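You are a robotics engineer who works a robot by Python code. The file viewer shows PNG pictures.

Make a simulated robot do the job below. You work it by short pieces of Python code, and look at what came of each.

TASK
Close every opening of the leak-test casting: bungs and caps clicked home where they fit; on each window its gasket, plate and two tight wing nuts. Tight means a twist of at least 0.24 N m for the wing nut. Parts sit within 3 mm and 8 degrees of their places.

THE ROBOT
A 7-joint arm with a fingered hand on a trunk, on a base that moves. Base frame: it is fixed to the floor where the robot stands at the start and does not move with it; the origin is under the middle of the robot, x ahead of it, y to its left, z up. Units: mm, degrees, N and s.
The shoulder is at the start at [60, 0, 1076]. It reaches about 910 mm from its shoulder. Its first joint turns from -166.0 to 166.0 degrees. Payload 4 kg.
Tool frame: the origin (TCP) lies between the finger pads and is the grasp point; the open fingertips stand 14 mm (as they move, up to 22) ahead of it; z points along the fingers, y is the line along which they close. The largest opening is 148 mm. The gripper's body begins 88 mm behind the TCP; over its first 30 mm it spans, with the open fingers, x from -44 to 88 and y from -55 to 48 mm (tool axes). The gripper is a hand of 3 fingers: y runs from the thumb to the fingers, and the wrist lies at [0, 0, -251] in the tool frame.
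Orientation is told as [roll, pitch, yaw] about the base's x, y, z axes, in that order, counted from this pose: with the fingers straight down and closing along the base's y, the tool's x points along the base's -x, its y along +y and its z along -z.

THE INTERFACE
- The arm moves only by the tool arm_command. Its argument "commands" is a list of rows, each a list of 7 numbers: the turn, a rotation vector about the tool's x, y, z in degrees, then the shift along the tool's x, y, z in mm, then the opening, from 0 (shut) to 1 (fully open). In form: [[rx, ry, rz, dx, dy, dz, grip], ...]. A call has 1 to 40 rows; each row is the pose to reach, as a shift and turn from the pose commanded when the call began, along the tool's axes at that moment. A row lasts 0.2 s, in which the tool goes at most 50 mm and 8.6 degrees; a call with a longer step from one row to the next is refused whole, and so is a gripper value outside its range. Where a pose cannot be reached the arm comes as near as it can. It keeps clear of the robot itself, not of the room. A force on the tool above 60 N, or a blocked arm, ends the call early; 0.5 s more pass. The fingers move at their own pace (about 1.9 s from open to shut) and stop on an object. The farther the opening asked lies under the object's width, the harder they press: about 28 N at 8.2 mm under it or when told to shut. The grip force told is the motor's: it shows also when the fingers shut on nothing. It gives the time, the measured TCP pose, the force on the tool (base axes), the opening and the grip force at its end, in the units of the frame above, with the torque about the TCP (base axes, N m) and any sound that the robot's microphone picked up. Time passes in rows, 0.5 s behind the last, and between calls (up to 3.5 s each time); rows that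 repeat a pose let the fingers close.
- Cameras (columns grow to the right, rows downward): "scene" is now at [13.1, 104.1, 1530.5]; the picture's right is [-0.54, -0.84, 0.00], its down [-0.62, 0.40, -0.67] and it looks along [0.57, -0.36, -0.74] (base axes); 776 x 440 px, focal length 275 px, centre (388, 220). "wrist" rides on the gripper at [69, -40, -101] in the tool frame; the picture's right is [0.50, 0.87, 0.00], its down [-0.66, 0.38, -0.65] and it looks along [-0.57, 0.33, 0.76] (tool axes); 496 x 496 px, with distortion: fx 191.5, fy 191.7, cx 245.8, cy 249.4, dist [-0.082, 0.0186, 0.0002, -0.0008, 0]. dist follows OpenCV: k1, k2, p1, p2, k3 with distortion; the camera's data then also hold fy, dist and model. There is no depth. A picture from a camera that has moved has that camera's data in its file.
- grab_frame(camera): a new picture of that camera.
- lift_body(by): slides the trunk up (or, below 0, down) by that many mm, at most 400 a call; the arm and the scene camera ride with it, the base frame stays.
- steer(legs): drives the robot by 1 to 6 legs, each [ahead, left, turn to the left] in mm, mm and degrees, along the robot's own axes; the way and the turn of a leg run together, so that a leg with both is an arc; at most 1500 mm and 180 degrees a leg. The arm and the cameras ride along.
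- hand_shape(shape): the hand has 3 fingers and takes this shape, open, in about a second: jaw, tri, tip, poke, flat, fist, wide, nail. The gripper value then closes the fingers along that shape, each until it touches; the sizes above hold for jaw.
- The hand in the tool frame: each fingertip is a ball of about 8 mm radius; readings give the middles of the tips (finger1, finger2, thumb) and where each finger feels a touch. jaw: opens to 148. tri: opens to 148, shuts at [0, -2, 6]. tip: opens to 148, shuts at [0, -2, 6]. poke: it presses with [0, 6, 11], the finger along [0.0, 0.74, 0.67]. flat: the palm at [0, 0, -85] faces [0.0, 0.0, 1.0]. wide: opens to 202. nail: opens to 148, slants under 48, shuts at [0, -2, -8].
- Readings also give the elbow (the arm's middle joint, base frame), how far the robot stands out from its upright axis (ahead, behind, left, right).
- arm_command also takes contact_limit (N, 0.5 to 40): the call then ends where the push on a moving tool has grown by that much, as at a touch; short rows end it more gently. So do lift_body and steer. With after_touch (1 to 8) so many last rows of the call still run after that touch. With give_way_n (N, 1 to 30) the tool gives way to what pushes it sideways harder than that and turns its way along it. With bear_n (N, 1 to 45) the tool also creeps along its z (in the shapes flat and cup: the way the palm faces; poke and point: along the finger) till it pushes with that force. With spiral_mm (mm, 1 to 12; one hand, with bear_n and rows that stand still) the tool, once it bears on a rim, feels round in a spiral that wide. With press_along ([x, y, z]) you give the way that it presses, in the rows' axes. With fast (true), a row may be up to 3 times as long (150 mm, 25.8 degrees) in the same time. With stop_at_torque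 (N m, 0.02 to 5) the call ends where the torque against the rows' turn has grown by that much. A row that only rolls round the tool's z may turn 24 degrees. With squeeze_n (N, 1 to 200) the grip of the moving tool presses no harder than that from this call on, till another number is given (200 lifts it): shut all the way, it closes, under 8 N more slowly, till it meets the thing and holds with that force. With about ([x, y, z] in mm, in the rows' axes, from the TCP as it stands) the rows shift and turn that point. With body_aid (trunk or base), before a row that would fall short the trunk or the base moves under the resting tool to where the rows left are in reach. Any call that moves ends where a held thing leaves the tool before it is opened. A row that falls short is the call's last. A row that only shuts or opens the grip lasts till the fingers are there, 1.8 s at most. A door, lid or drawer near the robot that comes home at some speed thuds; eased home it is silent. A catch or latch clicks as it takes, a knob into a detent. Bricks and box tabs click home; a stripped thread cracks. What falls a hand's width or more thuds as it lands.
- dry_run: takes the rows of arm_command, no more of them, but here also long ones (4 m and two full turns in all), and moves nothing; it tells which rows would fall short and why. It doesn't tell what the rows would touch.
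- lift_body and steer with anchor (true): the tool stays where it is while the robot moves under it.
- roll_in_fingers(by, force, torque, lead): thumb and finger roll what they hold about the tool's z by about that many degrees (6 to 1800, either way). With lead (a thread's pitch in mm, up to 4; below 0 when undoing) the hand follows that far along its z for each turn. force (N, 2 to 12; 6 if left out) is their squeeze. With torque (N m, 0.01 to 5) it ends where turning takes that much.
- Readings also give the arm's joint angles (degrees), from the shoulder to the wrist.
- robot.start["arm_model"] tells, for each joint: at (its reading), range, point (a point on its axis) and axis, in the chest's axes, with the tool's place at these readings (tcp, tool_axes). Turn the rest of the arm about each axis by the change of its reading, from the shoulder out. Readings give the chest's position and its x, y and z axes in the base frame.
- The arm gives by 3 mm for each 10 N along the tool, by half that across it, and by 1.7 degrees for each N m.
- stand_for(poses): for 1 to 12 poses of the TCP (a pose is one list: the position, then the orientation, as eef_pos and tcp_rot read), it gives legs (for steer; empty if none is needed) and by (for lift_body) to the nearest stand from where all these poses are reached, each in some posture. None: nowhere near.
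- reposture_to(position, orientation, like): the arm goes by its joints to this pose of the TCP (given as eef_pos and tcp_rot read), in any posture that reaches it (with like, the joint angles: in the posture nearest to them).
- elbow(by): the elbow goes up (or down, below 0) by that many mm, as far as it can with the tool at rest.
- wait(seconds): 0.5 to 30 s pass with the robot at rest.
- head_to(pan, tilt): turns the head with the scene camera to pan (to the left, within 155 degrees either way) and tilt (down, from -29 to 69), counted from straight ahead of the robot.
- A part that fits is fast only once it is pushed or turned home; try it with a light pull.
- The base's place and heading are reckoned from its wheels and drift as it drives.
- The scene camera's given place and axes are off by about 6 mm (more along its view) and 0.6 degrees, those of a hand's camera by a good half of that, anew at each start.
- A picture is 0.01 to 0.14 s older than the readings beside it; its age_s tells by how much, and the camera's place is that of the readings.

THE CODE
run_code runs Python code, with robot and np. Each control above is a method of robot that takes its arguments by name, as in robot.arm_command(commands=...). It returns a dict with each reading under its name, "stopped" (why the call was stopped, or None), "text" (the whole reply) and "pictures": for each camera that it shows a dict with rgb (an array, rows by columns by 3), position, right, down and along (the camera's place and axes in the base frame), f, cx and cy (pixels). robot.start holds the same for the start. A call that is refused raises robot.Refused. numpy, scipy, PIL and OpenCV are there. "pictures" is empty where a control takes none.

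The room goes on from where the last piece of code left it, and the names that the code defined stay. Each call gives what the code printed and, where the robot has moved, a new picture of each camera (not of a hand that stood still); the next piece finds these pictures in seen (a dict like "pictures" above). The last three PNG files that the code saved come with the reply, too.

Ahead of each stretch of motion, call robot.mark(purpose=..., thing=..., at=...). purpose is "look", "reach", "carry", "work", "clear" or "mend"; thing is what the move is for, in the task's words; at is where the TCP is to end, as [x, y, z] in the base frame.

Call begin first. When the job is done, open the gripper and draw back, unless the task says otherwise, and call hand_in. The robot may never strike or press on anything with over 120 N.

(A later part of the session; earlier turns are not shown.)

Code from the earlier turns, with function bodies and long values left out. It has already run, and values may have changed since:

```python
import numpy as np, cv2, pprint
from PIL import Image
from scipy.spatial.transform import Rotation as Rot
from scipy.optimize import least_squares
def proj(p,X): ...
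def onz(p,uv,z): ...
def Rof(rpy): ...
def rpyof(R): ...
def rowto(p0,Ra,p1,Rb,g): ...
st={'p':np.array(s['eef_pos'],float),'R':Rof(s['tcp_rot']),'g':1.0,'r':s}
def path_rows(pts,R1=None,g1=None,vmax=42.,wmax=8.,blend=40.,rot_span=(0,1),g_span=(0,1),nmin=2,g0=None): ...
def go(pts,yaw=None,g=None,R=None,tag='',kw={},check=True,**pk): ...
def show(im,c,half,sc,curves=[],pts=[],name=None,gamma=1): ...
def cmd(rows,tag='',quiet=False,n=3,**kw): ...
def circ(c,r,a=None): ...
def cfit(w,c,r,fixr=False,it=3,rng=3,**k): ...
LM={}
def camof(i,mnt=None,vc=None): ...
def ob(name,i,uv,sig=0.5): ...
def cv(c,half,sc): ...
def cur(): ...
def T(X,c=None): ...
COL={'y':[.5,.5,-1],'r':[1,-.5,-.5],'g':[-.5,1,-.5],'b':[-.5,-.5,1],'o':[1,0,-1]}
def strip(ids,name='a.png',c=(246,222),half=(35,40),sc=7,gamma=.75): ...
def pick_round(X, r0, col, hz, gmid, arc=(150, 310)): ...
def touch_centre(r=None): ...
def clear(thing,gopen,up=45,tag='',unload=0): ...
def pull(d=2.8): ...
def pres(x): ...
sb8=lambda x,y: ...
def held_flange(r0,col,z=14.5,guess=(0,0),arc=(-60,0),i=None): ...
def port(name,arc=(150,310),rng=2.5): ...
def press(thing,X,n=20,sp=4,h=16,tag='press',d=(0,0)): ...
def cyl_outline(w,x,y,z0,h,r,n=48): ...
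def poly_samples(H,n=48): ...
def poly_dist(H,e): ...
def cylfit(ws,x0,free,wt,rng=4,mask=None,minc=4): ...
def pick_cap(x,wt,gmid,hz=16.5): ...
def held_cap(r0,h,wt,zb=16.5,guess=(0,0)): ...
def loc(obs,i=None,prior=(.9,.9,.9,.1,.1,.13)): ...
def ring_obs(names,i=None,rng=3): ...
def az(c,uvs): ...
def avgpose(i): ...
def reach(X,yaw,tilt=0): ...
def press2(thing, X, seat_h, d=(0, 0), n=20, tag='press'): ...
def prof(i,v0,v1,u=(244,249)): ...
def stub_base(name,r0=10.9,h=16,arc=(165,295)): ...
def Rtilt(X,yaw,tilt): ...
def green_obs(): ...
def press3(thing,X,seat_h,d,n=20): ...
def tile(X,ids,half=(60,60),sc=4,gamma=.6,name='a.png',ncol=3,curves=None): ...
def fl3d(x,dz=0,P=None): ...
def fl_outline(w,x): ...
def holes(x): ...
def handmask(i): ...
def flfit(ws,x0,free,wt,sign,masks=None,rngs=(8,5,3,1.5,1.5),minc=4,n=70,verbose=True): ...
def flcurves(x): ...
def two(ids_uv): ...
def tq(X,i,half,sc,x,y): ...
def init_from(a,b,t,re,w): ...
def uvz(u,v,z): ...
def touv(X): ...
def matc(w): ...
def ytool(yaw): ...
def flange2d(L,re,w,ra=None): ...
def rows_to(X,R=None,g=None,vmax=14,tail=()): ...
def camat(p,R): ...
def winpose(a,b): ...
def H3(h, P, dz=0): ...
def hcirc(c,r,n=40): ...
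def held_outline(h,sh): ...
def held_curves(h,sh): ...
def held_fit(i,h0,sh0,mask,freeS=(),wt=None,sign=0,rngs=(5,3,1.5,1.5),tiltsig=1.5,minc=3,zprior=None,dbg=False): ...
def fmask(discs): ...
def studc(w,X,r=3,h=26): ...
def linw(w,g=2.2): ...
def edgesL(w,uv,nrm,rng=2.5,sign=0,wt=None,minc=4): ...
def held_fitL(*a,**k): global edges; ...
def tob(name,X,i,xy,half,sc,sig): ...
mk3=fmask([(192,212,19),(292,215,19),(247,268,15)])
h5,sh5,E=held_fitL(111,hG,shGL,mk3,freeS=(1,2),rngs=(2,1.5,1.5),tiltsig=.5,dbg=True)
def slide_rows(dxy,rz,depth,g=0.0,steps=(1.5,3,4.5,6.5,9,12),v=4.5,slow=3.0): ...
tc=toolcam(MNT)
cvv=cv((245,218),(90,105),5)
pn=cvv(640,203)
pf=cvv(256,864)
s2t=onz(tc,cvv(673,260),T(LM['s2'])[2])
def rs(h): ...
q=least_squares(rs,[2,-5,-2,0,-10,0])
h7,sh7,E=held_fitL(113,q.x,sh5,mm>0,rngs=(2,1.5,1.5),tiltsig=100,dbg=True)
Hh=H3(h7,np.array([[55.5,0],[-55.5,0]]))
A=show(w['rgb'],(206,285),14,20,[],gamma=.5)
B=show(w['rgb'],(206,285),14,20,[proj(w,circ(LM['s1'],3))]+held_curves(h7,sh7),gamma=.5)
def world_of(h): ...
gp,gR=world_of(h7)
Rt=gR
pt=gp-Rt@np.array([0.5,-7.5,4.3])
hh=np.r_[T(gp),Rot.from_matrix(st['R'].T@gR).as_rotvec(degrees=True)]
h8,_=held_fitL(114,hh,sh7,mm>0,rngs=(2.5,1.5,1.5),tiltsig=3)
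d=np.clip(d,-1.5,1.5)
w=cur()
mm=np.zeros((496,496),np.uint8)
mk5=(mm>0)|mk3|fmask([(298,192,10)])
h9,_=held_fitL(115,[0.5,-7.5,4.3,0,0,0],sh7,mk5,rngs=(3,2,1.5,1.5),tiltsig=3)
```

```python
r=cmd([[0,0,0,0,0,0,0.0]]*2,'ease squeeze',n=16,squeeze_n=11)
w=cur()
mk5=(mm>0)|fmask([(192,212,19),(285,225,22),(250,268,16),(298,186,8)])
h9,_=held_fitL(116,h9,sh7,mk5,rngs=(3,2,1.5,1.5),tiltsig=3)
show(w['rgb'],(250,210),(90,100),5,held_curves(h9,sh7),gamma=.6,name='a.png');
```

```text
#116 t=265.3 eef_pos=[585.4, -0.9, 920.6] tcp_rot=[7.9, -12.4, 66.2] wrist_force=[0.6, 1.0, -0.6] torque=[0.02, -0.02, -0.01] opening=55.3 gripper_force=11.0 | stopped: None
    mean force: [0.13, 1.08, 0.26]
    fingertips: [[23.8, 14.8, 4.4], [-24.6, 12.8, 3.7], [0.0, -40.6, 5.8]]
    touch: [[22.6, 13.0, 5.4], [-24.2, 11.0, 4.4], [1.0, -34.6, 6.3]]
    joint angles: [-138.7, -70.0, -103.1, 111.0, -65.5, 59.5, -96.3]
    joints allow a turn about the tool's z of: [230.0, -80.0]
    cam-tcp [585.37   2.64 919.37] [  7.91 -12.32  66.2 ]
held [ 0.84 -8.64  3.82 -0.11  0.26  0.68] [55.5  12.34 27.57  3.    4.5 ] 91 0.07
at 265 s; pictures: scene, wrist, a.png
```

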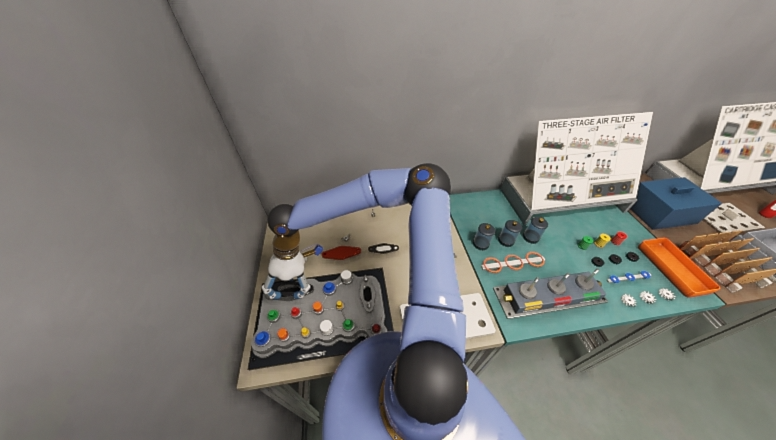

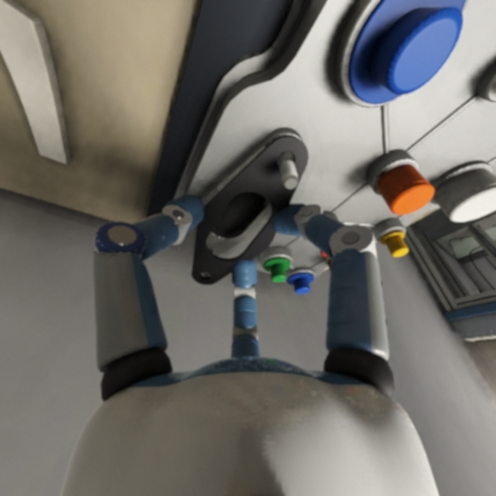

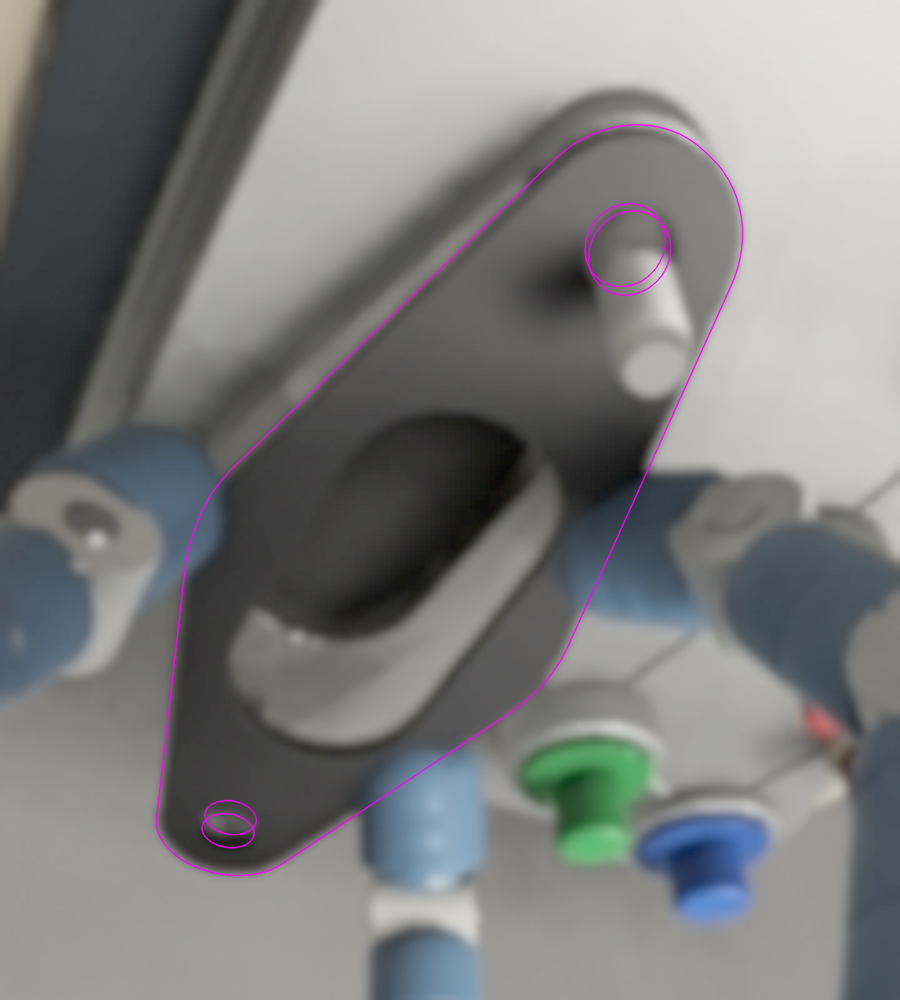

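```python
w=cur()
cc,rr,e,res=cfit(w,LM['s2']+[0,0,0],2.9,rng=3,sign=-1);print(cc-LM['s2'],rr,res,len(e))
s2n=onz(w,cv((250,210),(90,100),5)(650,370),LM['s2'][2]);print(s2n-LM['s2'])
Hw=st['p']+H3(h9,np.array([[55.5,0],[-55.5,0]]),1.5)@st['R'].T;print('holes',Hw,'\n rel studs',Hw-[LM['s2'],LM['s1']])
for i in(111,112,113,114,115,116):
    ww=camof(i)
    xo=cylfit([ww],[LM['c'][0],LM['c'][1],905,17.5,10.65],[0,1],COL['o'],rng=3)
A=show(w['rgb'],(290,177),20,14,studc(w,s2n,2.9)+studc(w,s2n,3.9),gamma=1.);B=show(w['rgb'],(205,274),20,14,[proj(w,circ(LM['s1']+s2n-LM['s2'],3))]+held_curves(h9,sh7),gamma=.5)
Image.fromarray(np.hstack([A,B])).save('b.png')
```

```text
[0.21 0.95 0.  ] 3.0510588631683335 0.05595230521598271 36
[0.6  0.98 0.  ]
holes [[572.12 -54.08 901.95]
 [617.57  44.53 925.04]] 
 rel studs [[ -0.12   0.84 -21.45]
 [ -0.02  -1.9    1.2 ]]
cyl [499.15 -52.15 905.    17.5   10.65] 46 0.28
cyl [498.49 -52.28 905.    17.5   10.65] 45 0.37
cyl [498.33 -52.28 905.    17.5   10.65] 41 0.23
cyl [498.62 -52.65 905.    17.5   10.65] 46 0.69
cyl [499.6  -52.59 905.    17.5   10.65] 46 0.56
cyl [499.42 -52.5  905.    17.5   10.65] 42 0.42
at 265 s; pictures: b.png
```

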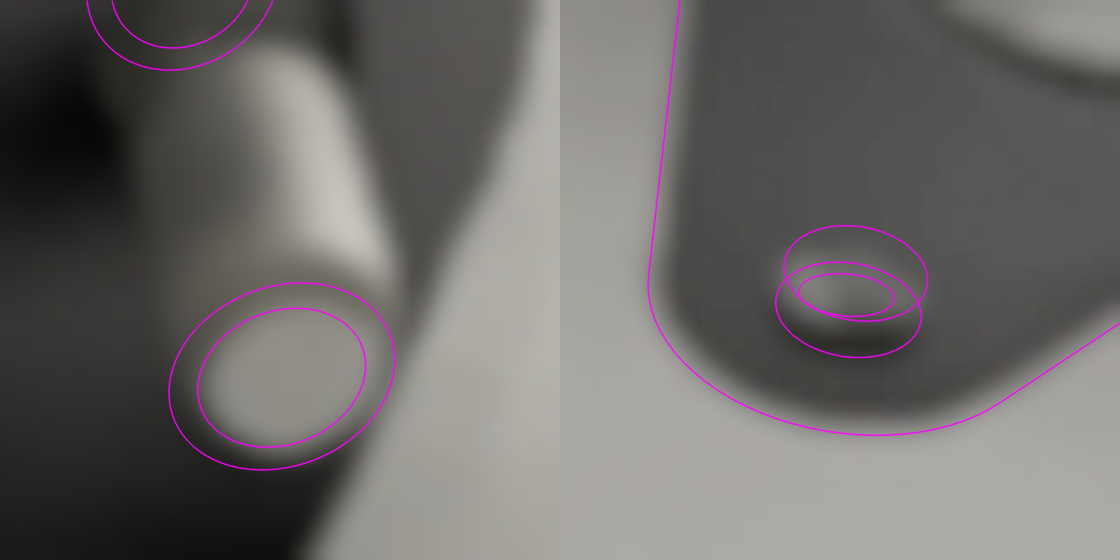

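```python
cur()
off=np.array([0.3,0.8,0]);a2=LM['s2']+off
hR=Rot.from_rotvec(h9[3:6],degrees=True).as_matrix();hp=H3(h9,np.array([[55.5,0]]),1.5)[0]
gR0=st['R']@hR
roll0=np.degrees(np.arcsin(gR0[2,1]));yaw0=np.degrees(np.arctan2(-gR0[1,0],-gR0[0,0]));print(roll0,yaw0)
def gpose(near,zf,roll,yaw,L2=111.):
    s=(zf-near[2])/L2;c=np.sqrt(1-s*s);a=np.radians(yaw)
    ex=-np.array([c*np.cos(a),c*np.sin(a),s]);ey0=np.array([-np.sin(a),np.cos(a),0]);ez0=np.cross(ex,ey0)
    r_=np.radians(roll);ey=ey0*np.cos(r_)-ez0*np.sin(r_);G=np.c_[ex,ey,np.cross(ex,ey)]
    Rtool=G@hR.T;return near-Rtool@hp,Rtool
p_,R_=gpose(Hw[0],Hw[1][2],roll0,yaw0);print('check',p_-st['p'],Rot.from_matrix(st['R'].T@R_).as_rotvec(degrees=True))
rows=[]
for t in(0.15,0.35,0.55,0.75,0.9,1.0):
    near=Hw[0]*(1-t)+np.r_[a2[:2],917.5]*t
    rows.append(rowto(st['p'],st['R'],*gpose(near,925.0,roll0*(1-t),yaw0+(66.0-yaw0)*t),0.0))
for zf in(924,923,922,920.5,919,917.5):
    rows.append(rowto(st['p'],st['R'],*gpose(np.r_[a2[:2],917.5],zf,0,66.0),0.0))
rows=[[float(x) for x in q] for q in rows];print(np.round(rows,1))
robot.mark(purpose='mend',thing='large gasket',at=[float(x) for x in gpose(np.r_[a2[:2],917.5],917.5,0,66.0)[0]])
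r=cmd(rows,'level gasket L',n=12,contact_limit=3.0)
w=cur()
show(w['rgb'],(250,210),(90,100),5,held_curves(h9,sh7),gamma=.6,name='a.png');
```

```text
7.975183200259141 65.25488847738465
check [-0.02  0.01 -0.02] [ 0.18  0.   -0.  ]
[[ 1.3  1.3  0.  -0.6  0.3 -0.8  0. ]
 [ 2.9  2.9  0.1 -1.4  0.7 -2.   0. ]
 [ 4.4  4.6  0.  -2.1  1.1 -3.2  0. ]
 [ 6.   6.2 -0.  -2.8  1.5 -4.3  0. ]
 [ 7.2  7.4 -0.1 -3.2  1.8 -5.2  0. ]
 [ 7.9  8.3 -0.2 -3.5  2.  -5.8  0. ]
 [ 7.9  8.8 -0.2 -3.5  1.9 -5.3  0. ]
 [ 7.9  9.3 -0.1 -3.4  1.8 -4.8  0. ]
 [ 7.9  9.8 -0.1 -3.4  1.7 -4.3  0. ]
 [ 7.9 10.6 -0.1 -3.3  1.6 -3.5  0. ]
 [ 7.9 11.4  0.  -3.2  1.5 -2.8  0. ]
 [ 7.9 12.1  0.1 -3.2  1.4 -2.   0. ]]
#117 t=267.9 eef_pos=[583.9, 3.5, 923.0] tcp_rot=[-0.2, -0.3, 66.8] wrist_force=[1.1, 1.1, 0.3] torque=[0.0, 0.0, 0.0] opening=55.7 gripper_force=11.4 | stopped: None
    fingertips: [[23.7, 15.0, 3.9], [-24.6, 12.8, 3.7], [0.0, -40.6, 5.8]]
    touch: [[23.7, 13.4, 4.0], [-24.4, 11.5, 3.6], [1.3, -35.4, 6.3]]
    joint angles: [-149.2, -63.1, -107.5, 109.8, -68.8, 65.8, -86.8]
    joints allow a turn about the tool's z of: [270.0, -90.0]
    cam-tcp [585.51   2.71 921.63] [-0.34 -0.22 66.74]
at 268 s; pictures: scene, wrist, a.png
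```

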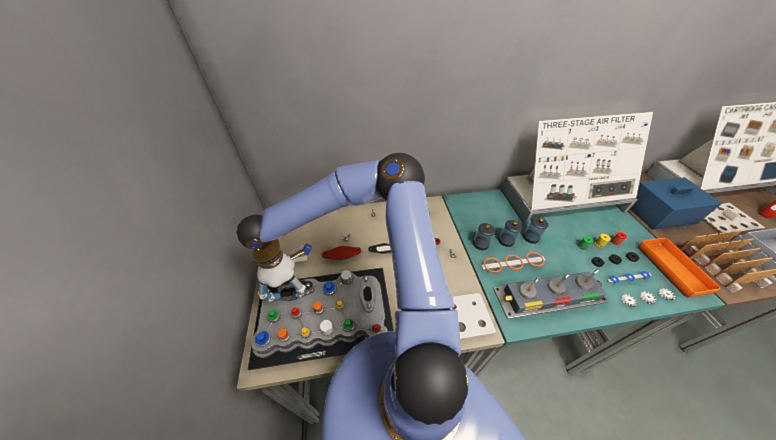

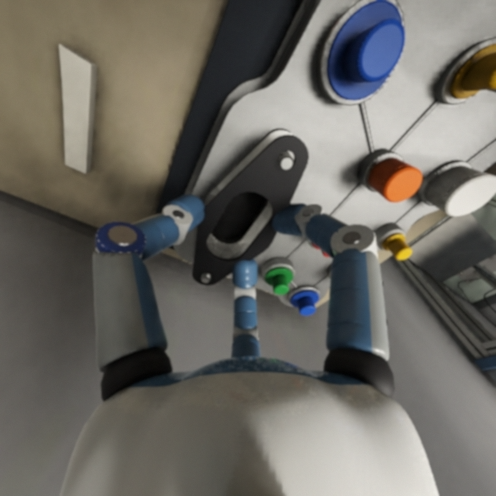

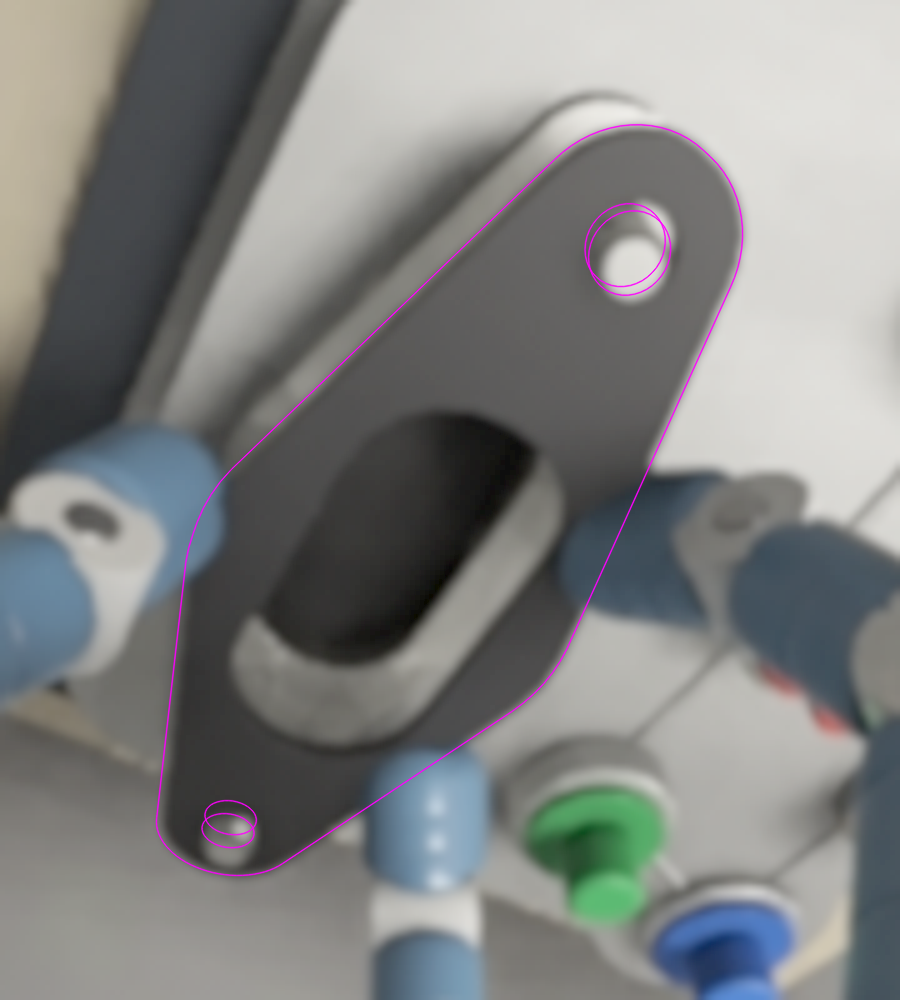

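```python
cur();print(st['p'])
robot.mark(purpose='carry',thing='large gasket',at=[float(x) for x in st['p']-[0,0,17]])
rows=slide_rows((-0.5,0),0,19,steps=(3,7,11,14),slow=5)
print([round(q[5],1) for q in rows])
r=cmd(rows,'slide gasket L',n=8,contact_limit=3.0)
w=cur();print(st['p'])
show(w['rgb'],(250,210),(90,100),5,held_curves(h9,sh7),gamma=.6,name='a.png');
```

```text
[586.81   0.15 922.32]
[3.0, 7.0, 11.0, 14.0, 15.0, 16.0, 17.0, 18.0, 19.0]
#118 t=269.5 eef_pos=[584.8, 1.9, 911.3] tcp_rot=[-0.3, -0.3, 66.8] wrist_force=[-0.4, 0.6, 0.3] torque=[-0.05, 0.0, 0.01] opening=56.1 gripper_force=10.9 | stopped: stopped in row 5: the force on the tool changed by as much as was asked; the commanded pose now lies on the row's line, as far along as the tool got
    fingertips: [[23.7, 15.0, 3.9], [-25.3, 14.7, 3.8], [0.0, -40.6, 5.8]]
    touch: [[23.9, 12.9, 5.1], [-25.0, 10.7, 3.8], [0.7, -35.2, 6.5]]
    joint angles: [-149.9, -64.1, -108.8, 109.7, -70.1, 64.9, -86.2]
    joints allow a turn about the tool's z of: [270.0, -90.0]
    stopped in row 5: the force on the tool changed by as much as was asked; the commanded pose now lies on the row's line, as far along as the tool got
    cam-tcp [584.62   3.49 910.73] [-0.24 -0.24 66.91]
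[586.81  -0.26 911.01]
at 270 s; pictures: scene, wrist, a.png
```

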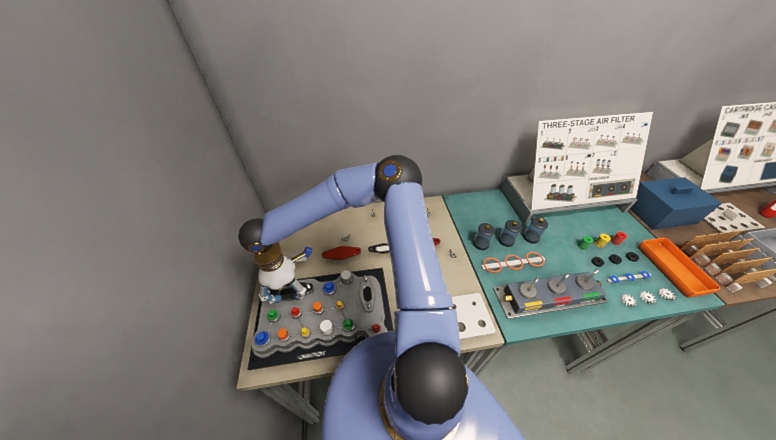

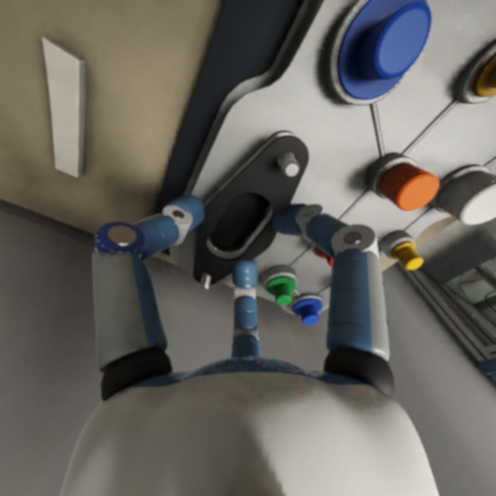

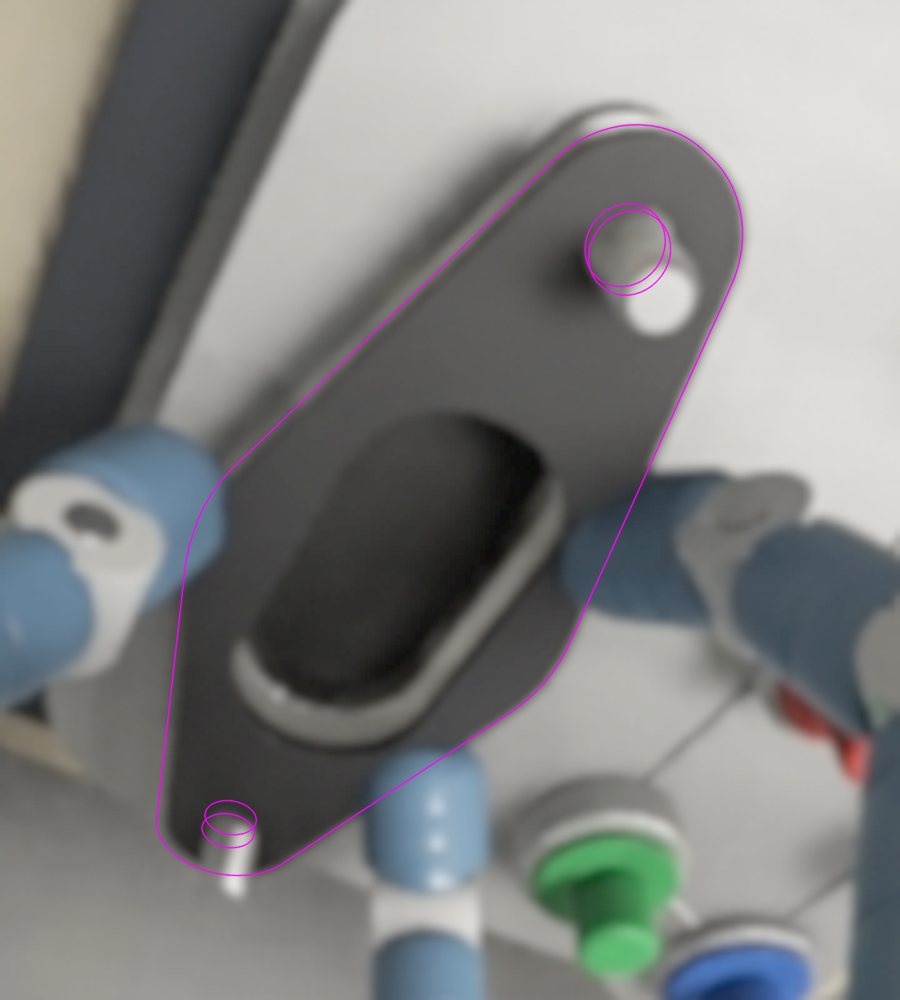

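```python
cur();p=st['p'].copy()
robot.mark(purpose='clear',thing='large gasket',at=[float(x) for x in p+[0,0,40]])
rows=[[0,0,0,0,0,0,0.42],[0,0,0,0,0,0,0.5],[0,0,0,0,0,-1,0.55]]+path_rows([p+[0,0,40]],None,0.56,g0=0.55,vmax=16)
r=cmd(rows,'clear gasket L',n=12)
print(r['text'][-200:])
w=cur()
mL,yL=winpose('s1','s2')
xx=[mL[0],mL[1],66.0,900,3,55.5,12.34,27.57]
show(w['rgb'],(250,205),(90,95),5,flcurves(xx)(w),gamma=.6,name='a.png');
```

```text
#119 t=272.3 eef_pos=[585.1, 2.1, 952.4] tcp_rot=[-0.3, -0.4, 66.8] wrist_force=[0.3, -0.1, 0.1] torque=[-0.03, 0.02, 0.0] opening=82.1 gripper_force=0.1 | stopped: None
    fingertips: [[41.8, 25.3, 6.4], [-43.0, 24.7, 6.0], [0.8, -48.9, 6.2]]
    joint angles: [-147.9, -60.7, -104.3, 109.5, -65.6, 68.1, -88.0]
    joints allow a turn about the tool's z of: [280.0, -90.0]
    cam-tcp [582.76   2.27 951.45] [-0.26 -0.36 66.81]
0.1]
stands out: [551.0, 353.0, 310.0, 310.0]
chest position: [109.1, -142.5, 1150.8]
chest axes: [[1.0, -0.0028, -0.0001], [0.0028, 1.0, -0.0001], [0.0001, 0.0001, 1.0]]
head pan, tilt: [-32.7, 47.8]
at 272 s; pictures: scene, wrist, a.png
```

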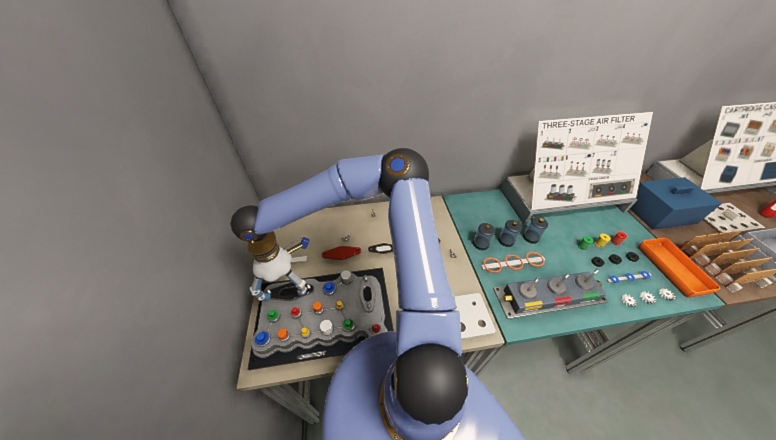

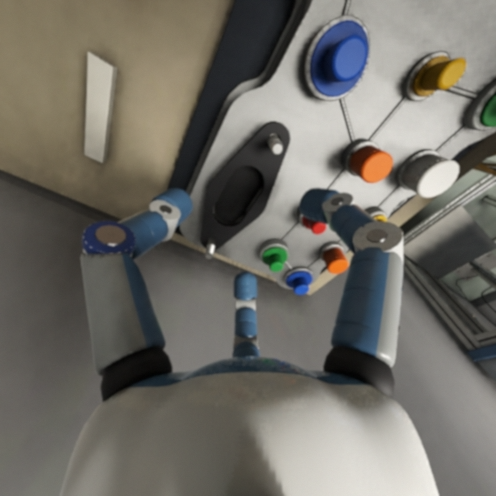

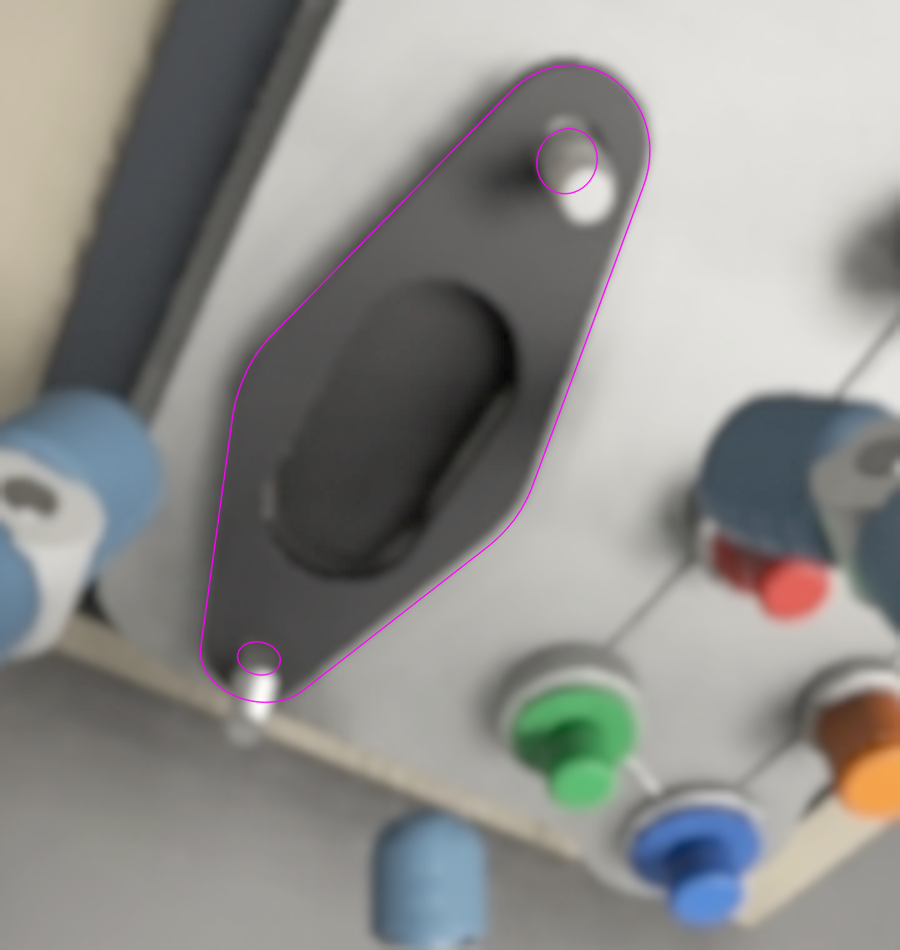

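```python
w=cur()
ims=[]
for n in('s1','s2'):
    c=np.round(proj(w,LM[n])[0]);print(n,c);ims+=[show(w['rgb'],c,12,20,[proj(w,circ(LM[n],2.9))],gamma=.8)]
Image.fromarray(np.hstack(ims)).save('b.png')
pl0=[660,-198,66.5,866,6,55.5,12.34,27.57]
tile(np.array([660,-198,866.]),[55,56,67,84,88,90,107,108,110],half=(90,70),sc=3,curves=flcurves(pl0),name='a.png')
```

```text
s1 [208. 257.]
s2 [277. 150.]
at 272 s; pictures: b.png, a.png
```

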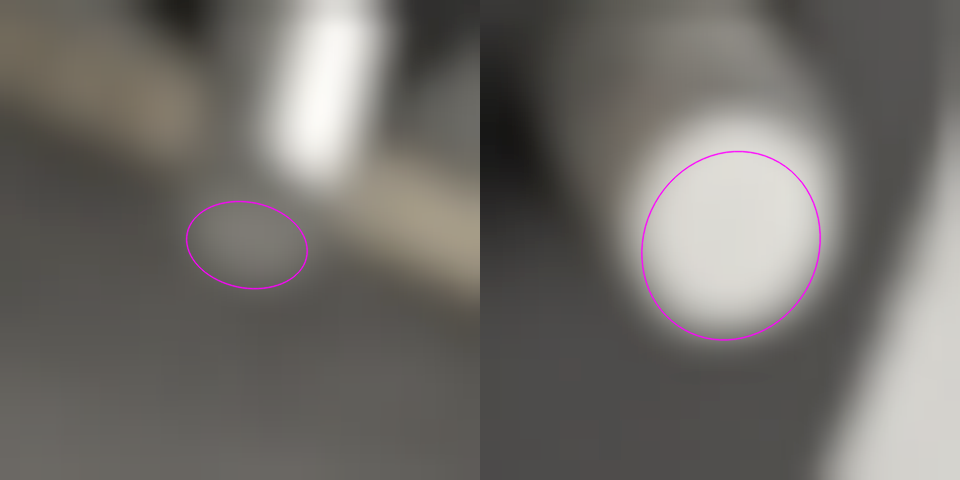

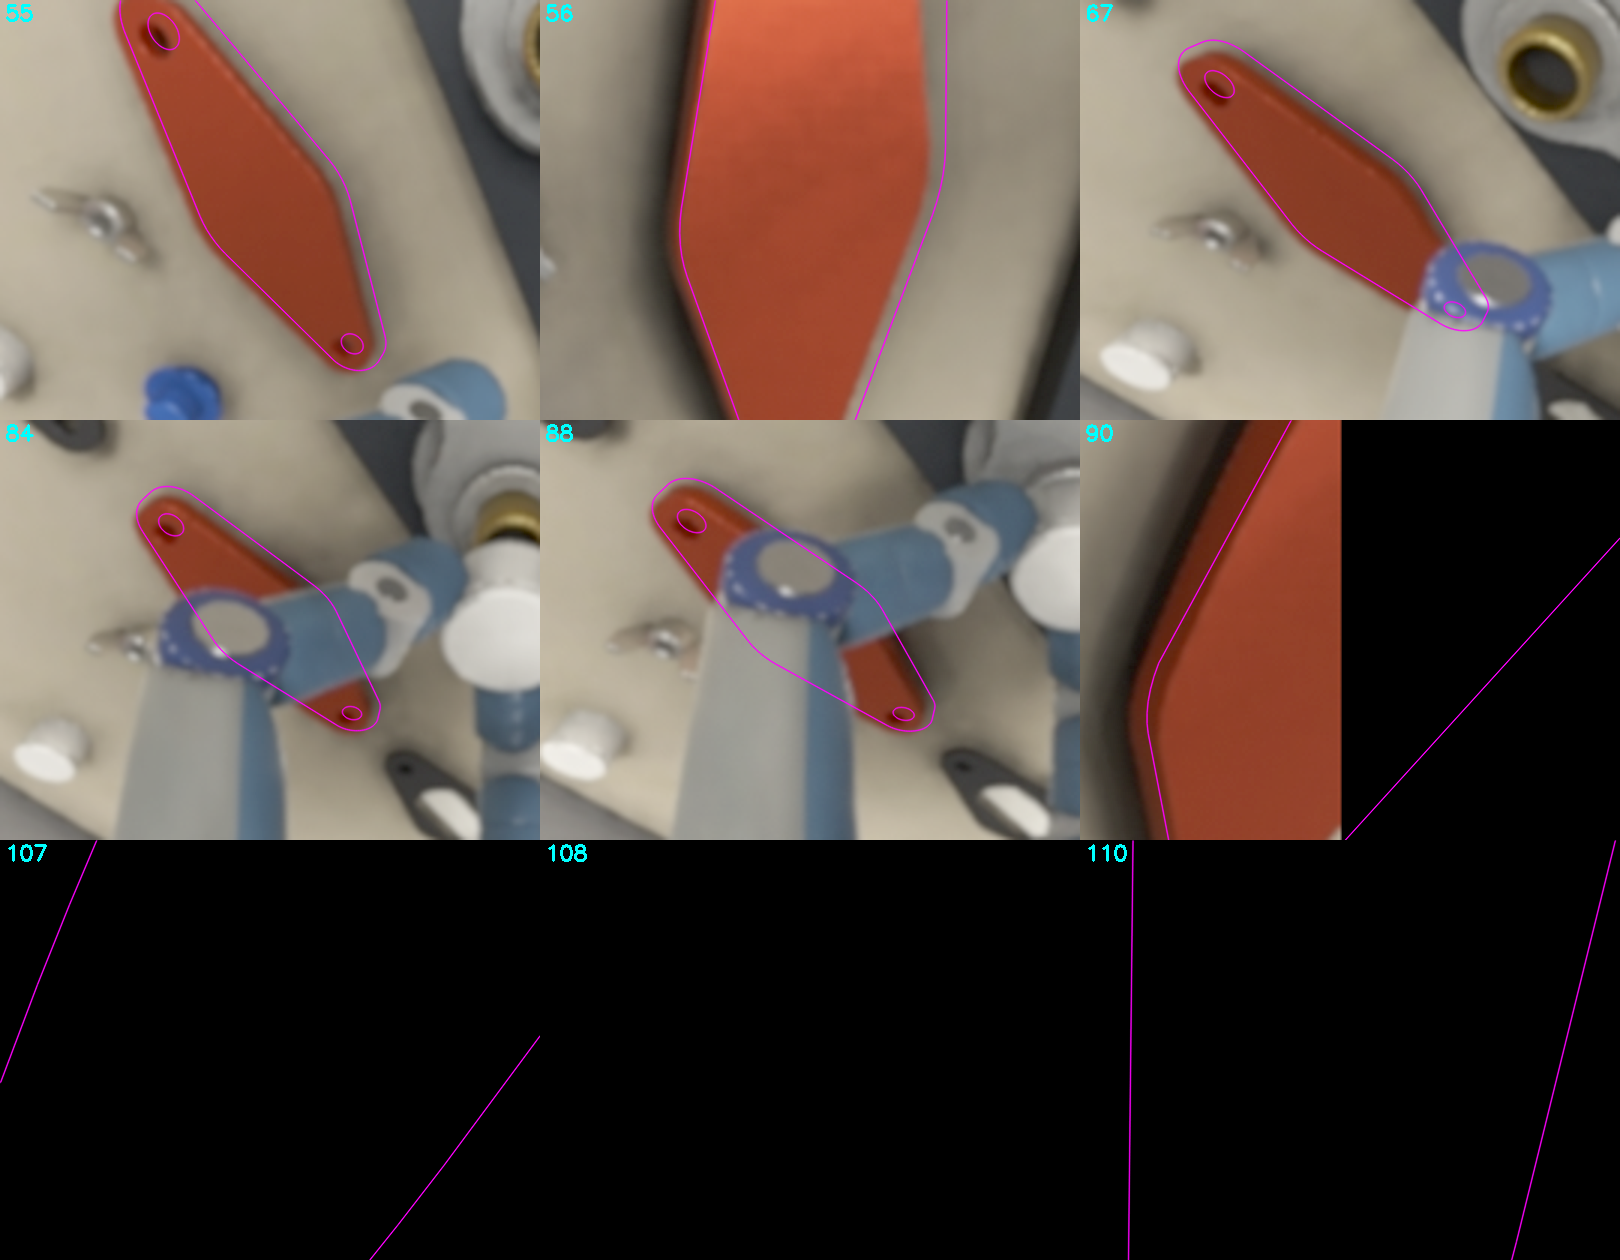

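```python
ob('s1',119,cv((208,257),12,20)(247,243),.3);ob('s2',119,cv((277,150),12,20)(250,238),.3)
ids=[55,56,67,84,88,90,107,108]
xpL=flfit([camof(i) for i in ids],[663,-199,66.5,866,6,55.5,12.34,27.57],[0,1,2,3,4,6,7],COL['r'],-1,masks=[handmask(i) for i in ids],rngs=(8,5,3,2,2),n=140,minc=8)
tile(np.array([663,-199,866.]),[55,56,67,84,88,90],half=(110,100),sc=2,curves=flcurves(xpL),name='a.png')
print(touv(np.r_[xpL[:2],0]))
```

```text
fl [ 663.09 -198.93   66.12  869.1    10.62   55.5     9.84   25.27] 451 0.49
[687.7   79.58   0.  ]
at 272 s; pictures: a.png
```

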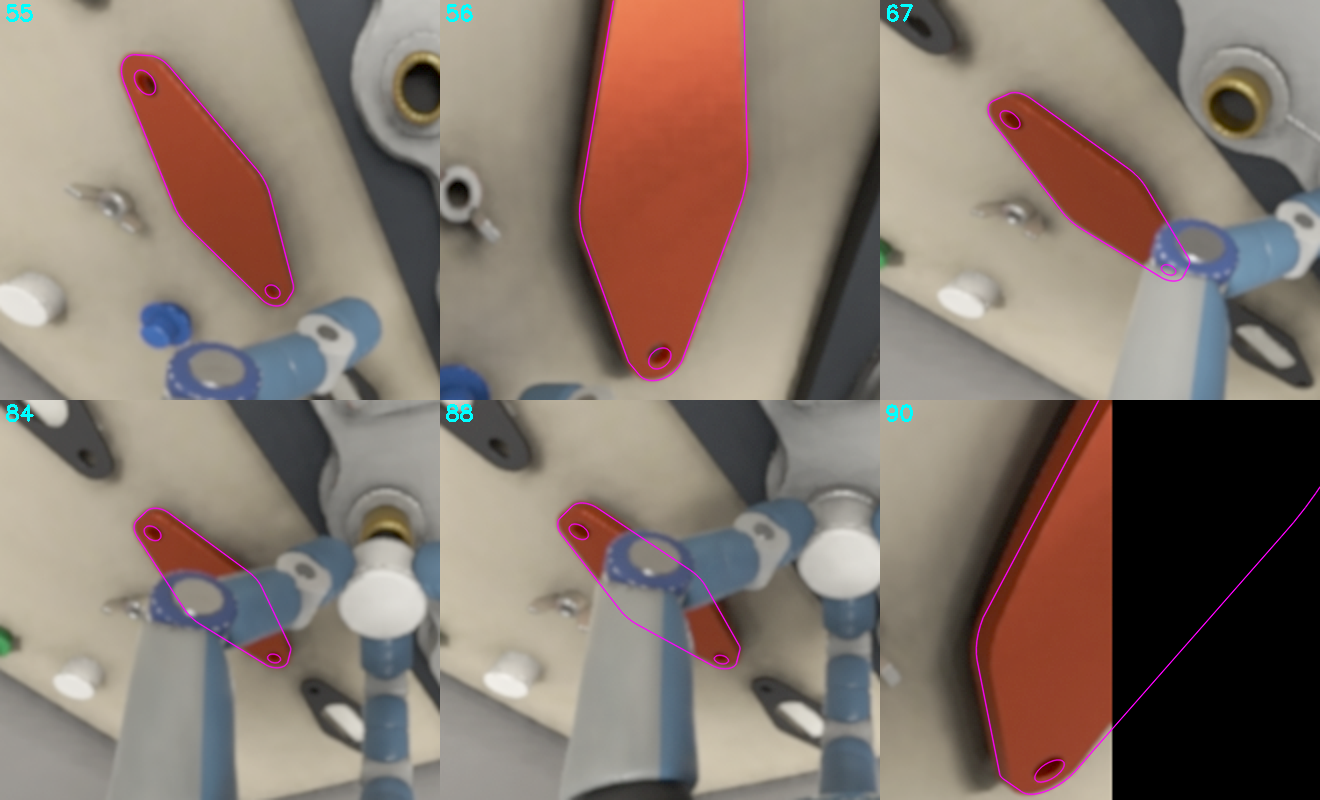

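```python
cur()
tg=np.r_[xpL[:2],0]+6.3*ytool(xpL[2]);tg[2]=869
robot.mark(purpose='reach',thing='large plate',at=[float(x) for x in tg])
r=go([tg+[-8,25,88],tg+[0,0,33]],yaw=xpL[2],g=0.54,tag='hover plate L',kw=dict(n=12),blend=45)
w=cur()
show(w['rgb'],(230,190),(150,120),4,flcurves(xpL)(w),gamma=.7,name='a.png');
```

```text
#120 t=274.6 eef_pos=[658.9, -193.1, 902.3] tcp_rot=[0.2, 0.0, 66.3] wrist_force=[0.8, -0.3, -0.8] torque=[0.02, 0.01, -0.02] opening=80.9 gripper_force=0.0 | stopped: None
    fingertips: [[42.6, 23.8, 5.8], [-41.6, 24.1, 6.9], [-0.8, -48.6, 6.1]]
    joint angles: [-130.7, -69.4, -110.0, 96.6, -70.2, 69.2, -116.6]
    joints allow a turn about the tool's z of: [310.0, -60.0]
    cam-tcp [ 658.63 -192.06  902.02] [ 0.2   0.1  66.29]
at 275 s; pictures: scene, wrist, a.png
```

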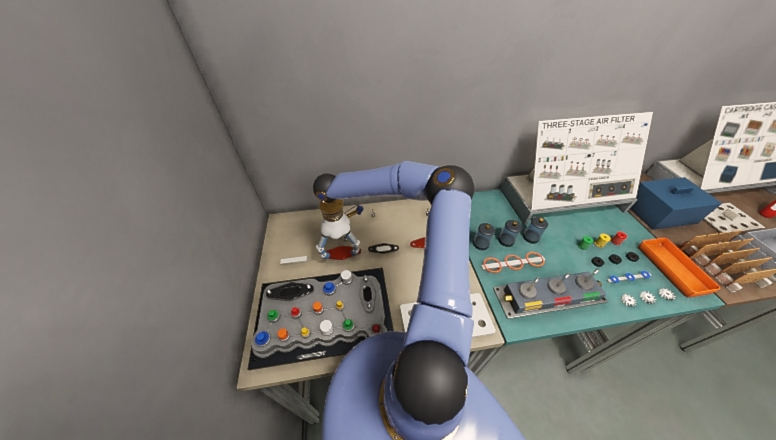

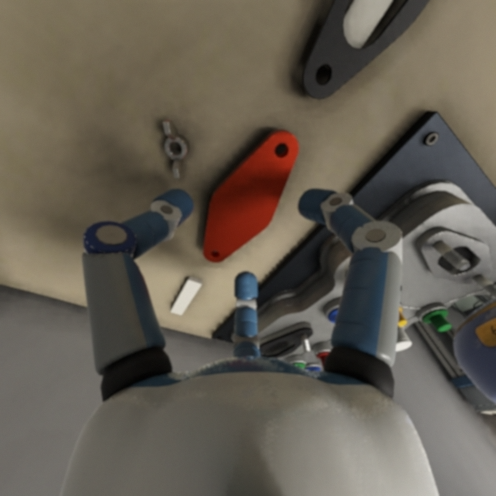

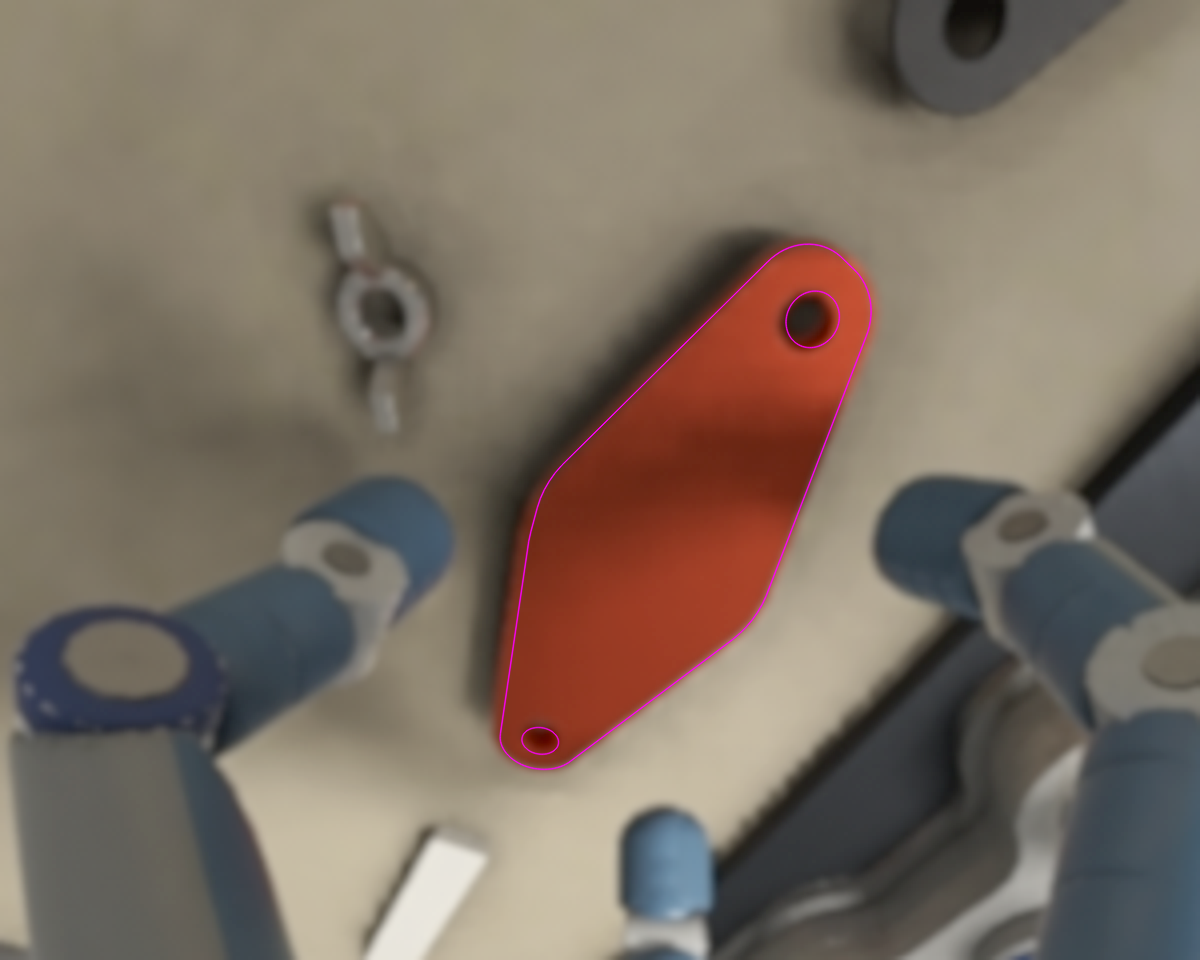

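```python
def chroma(w):
    im=w['rgb'].astype(float);s=im.sum(2,keepdims=True)+12;d=dict(w);d['rgb']=np.clip(im/s*300,0,255);return d
w=cur()
for ids in([120],[120,55,67,90]):
  x=flfit([chroma(camof(i)) for i in ids],[663,-199,66.1,867,7,55.5,11.5,27],[0,1,2,6,7] if len(ids)==1 else [0,1,2,3,4,6,7],COL['r'],-1,masks=[handmask(i) if i!=120 else np.zeros((496,496),bool) for i in ids],rngs=(4,3,2,2),n=140,minc=8)
  if len(ids)==1: xa=x
A=show(w['rgb'],(250,195),(60,75),6,flcurves(xa)(w),gamma=.6);B=show(w['rgb'],(250,195),(60,75),6,flcurves(x)(w),gamma=.6)
Image.fromarray(np.hstack([A,B])).save('a.png')
cvv=cv((230,190),(150,120),4)
print('hub',T(onz(w,cvv(383,312),861)),'wing',T(onz(w,cvv(387,428),868)),T(onz(w,cvv(343,208),868)))
print(onz(w,cvv(383,312),861))
print('holes',onz(w,cvv(810,320),867),onz(w,cvv(540,741),867))
show(w['rgb'],(175,150),35,12,gamma=.7,name='b.png');
```

```text
fl [ 664.22 -198.18   65.46  867.      7.     55.5    11.44   26.42] 140 0.27
fl [ 663.86 -198.45   65.88  866.7     7.02   55.5    11.08   26.36] 386 0.3
hub [ 19.27 -68.9   40.94] wing [  2.7  -60.81  33.95] [ 33.67 -78.1   33.92]
[ 714.8  -241.52  861.  ]
holes [ 640.52 -249.09  867.  ] [ 685.72 -146.06  867.  ]
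at 275 s; pictures: a.png, b.png
```

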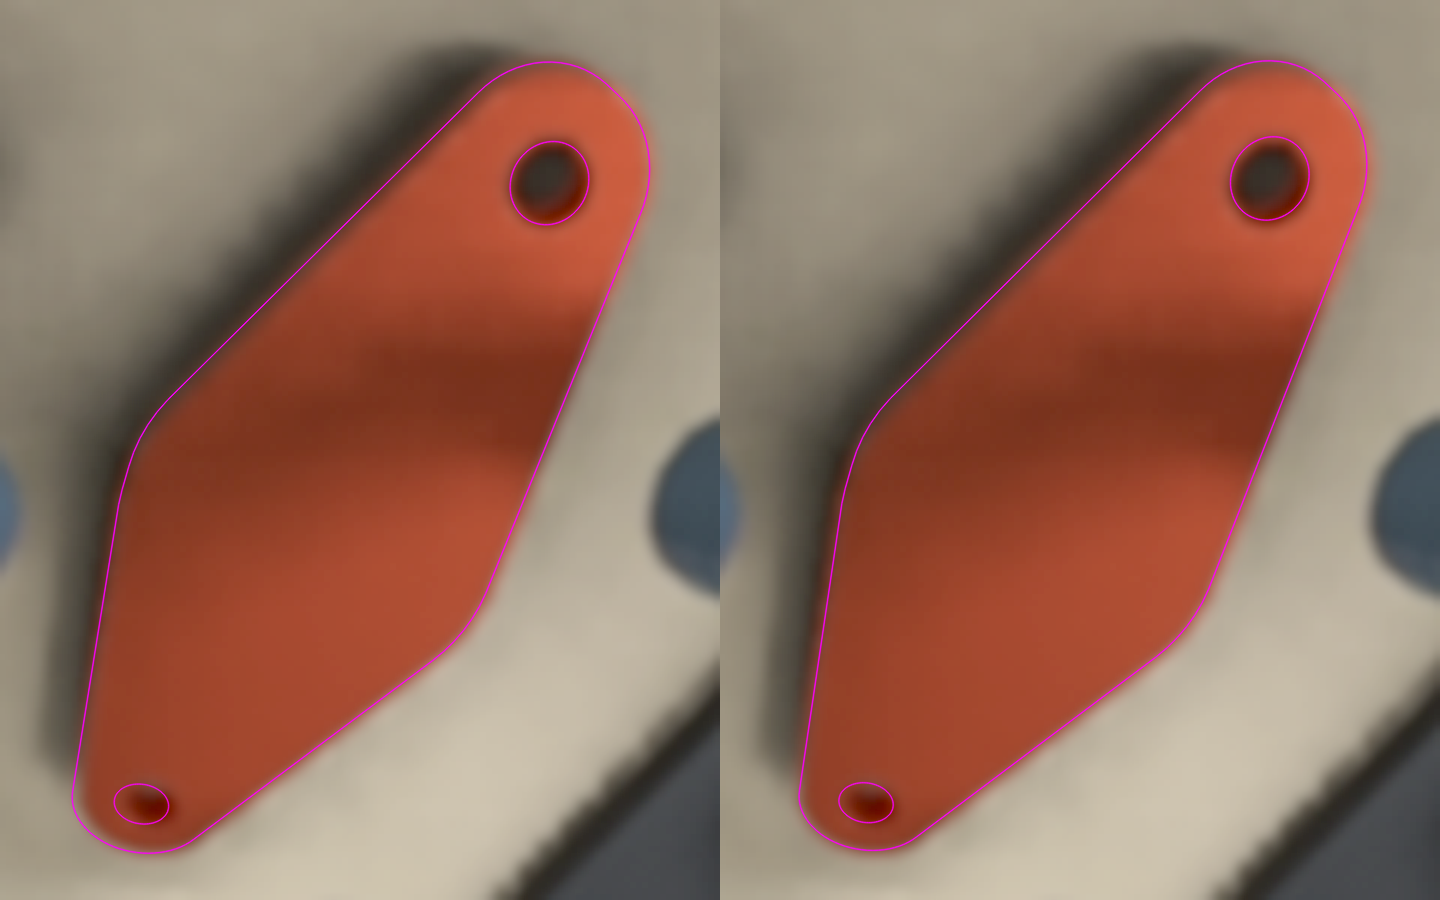

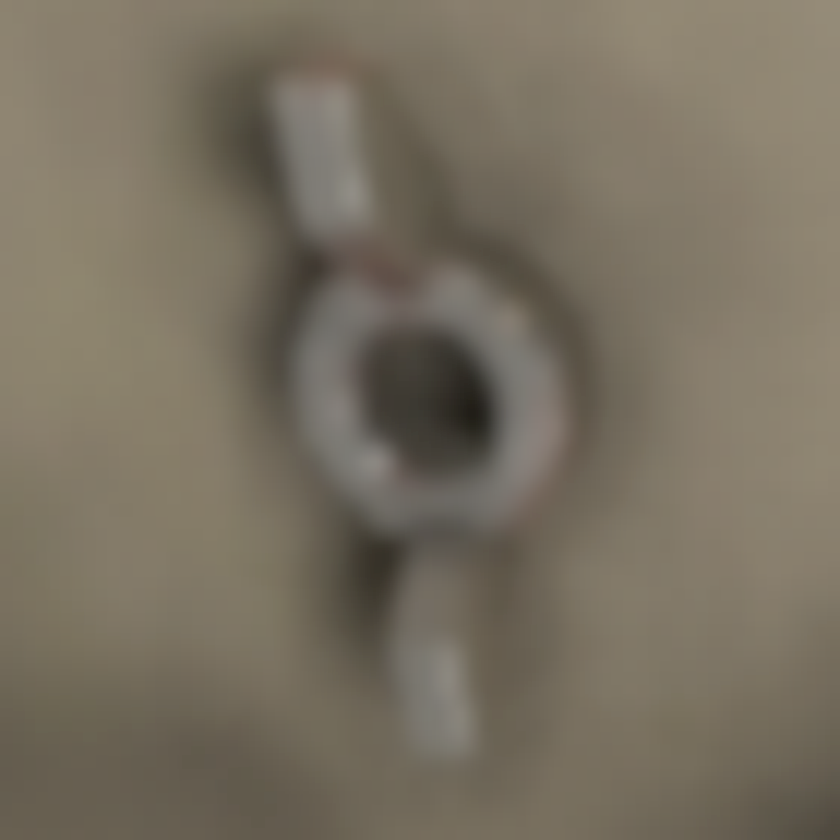

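```python
xpL=np.array([663.7,-198.1,66.0,866.7,7,55.5,11.2,26.4]);cur()
tg=np.r_[xpL[:2],0]+7.5*ytool(xpL[2]);tg[2]=868.3
rows=rows_to(tg,Rof([0,0,xpL[2]]),g=0.49,vmax=7)
for k,q in enumerate(rows): q[6]=float(np.interp(k,[0,2],[0.51,0.485]))
print(np.round(rows,2))
r=cmd(rows,'down plate L',n=10,contact_limit=4.0)
w=cur()
hh=np.r_[T(np.r_[xpL[:2],xpL[3]]),0,0,0];print(hh)
shPL=np.array([55.5,11.2,26.4,7,4.6])
show(w['rgb'],(235,200),(105,100),5,held_curves(hh,shPL),gamma=.6,name='a.png');
```

```text
[[ 0.05 -0.01 -0.    0.11  0.79  8.47  0.51]
 [ 0.11 -0.03 -0.    0.21  1.59 15.81  0.5 ]
 [ 0.16 -0.04 -0.    0.32  2.38 22.02  0.48]
 [ 0.2  -0.05 -0.    0.4   2.97 27.1   0.48]
 [ 0.2  -0.05 -0.    0.4   2.97 31.05  0.48]
 [ 0.2  -0.05 -0.    0.4   2.97 33.87  0.48]]
#121 t=276.6 eef_pos=[655.3, -190.7, 866.7] tcp_rot=[0.2, 0.0, 66.3] wrist_force=[1.6, -0.6, 0.8] torque=[0.03, 0.0, 0.02] opening=71.6 gripper_force=0.0 | stopped: None
    fingertips: [[38.1, 21.7, 5.5], [-38.3, 22.4, 5.9], [0.5, -43.6, 5.7]]
    joint angles: [-131.6, -72.1, -112.9, 97.4, -73.5, 66.1, -114.8]
    joints allow a turn about the tool's z of: [300.0, -60.0]
    cam-tcp [ 654.05 -190.81  866.09] [ 0.19  0.12 66.35]
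[ 0.46 -8.88 -0.33  0.    0.    0.  ]
at 277 s; pictures: scene, wrist, a.png
```

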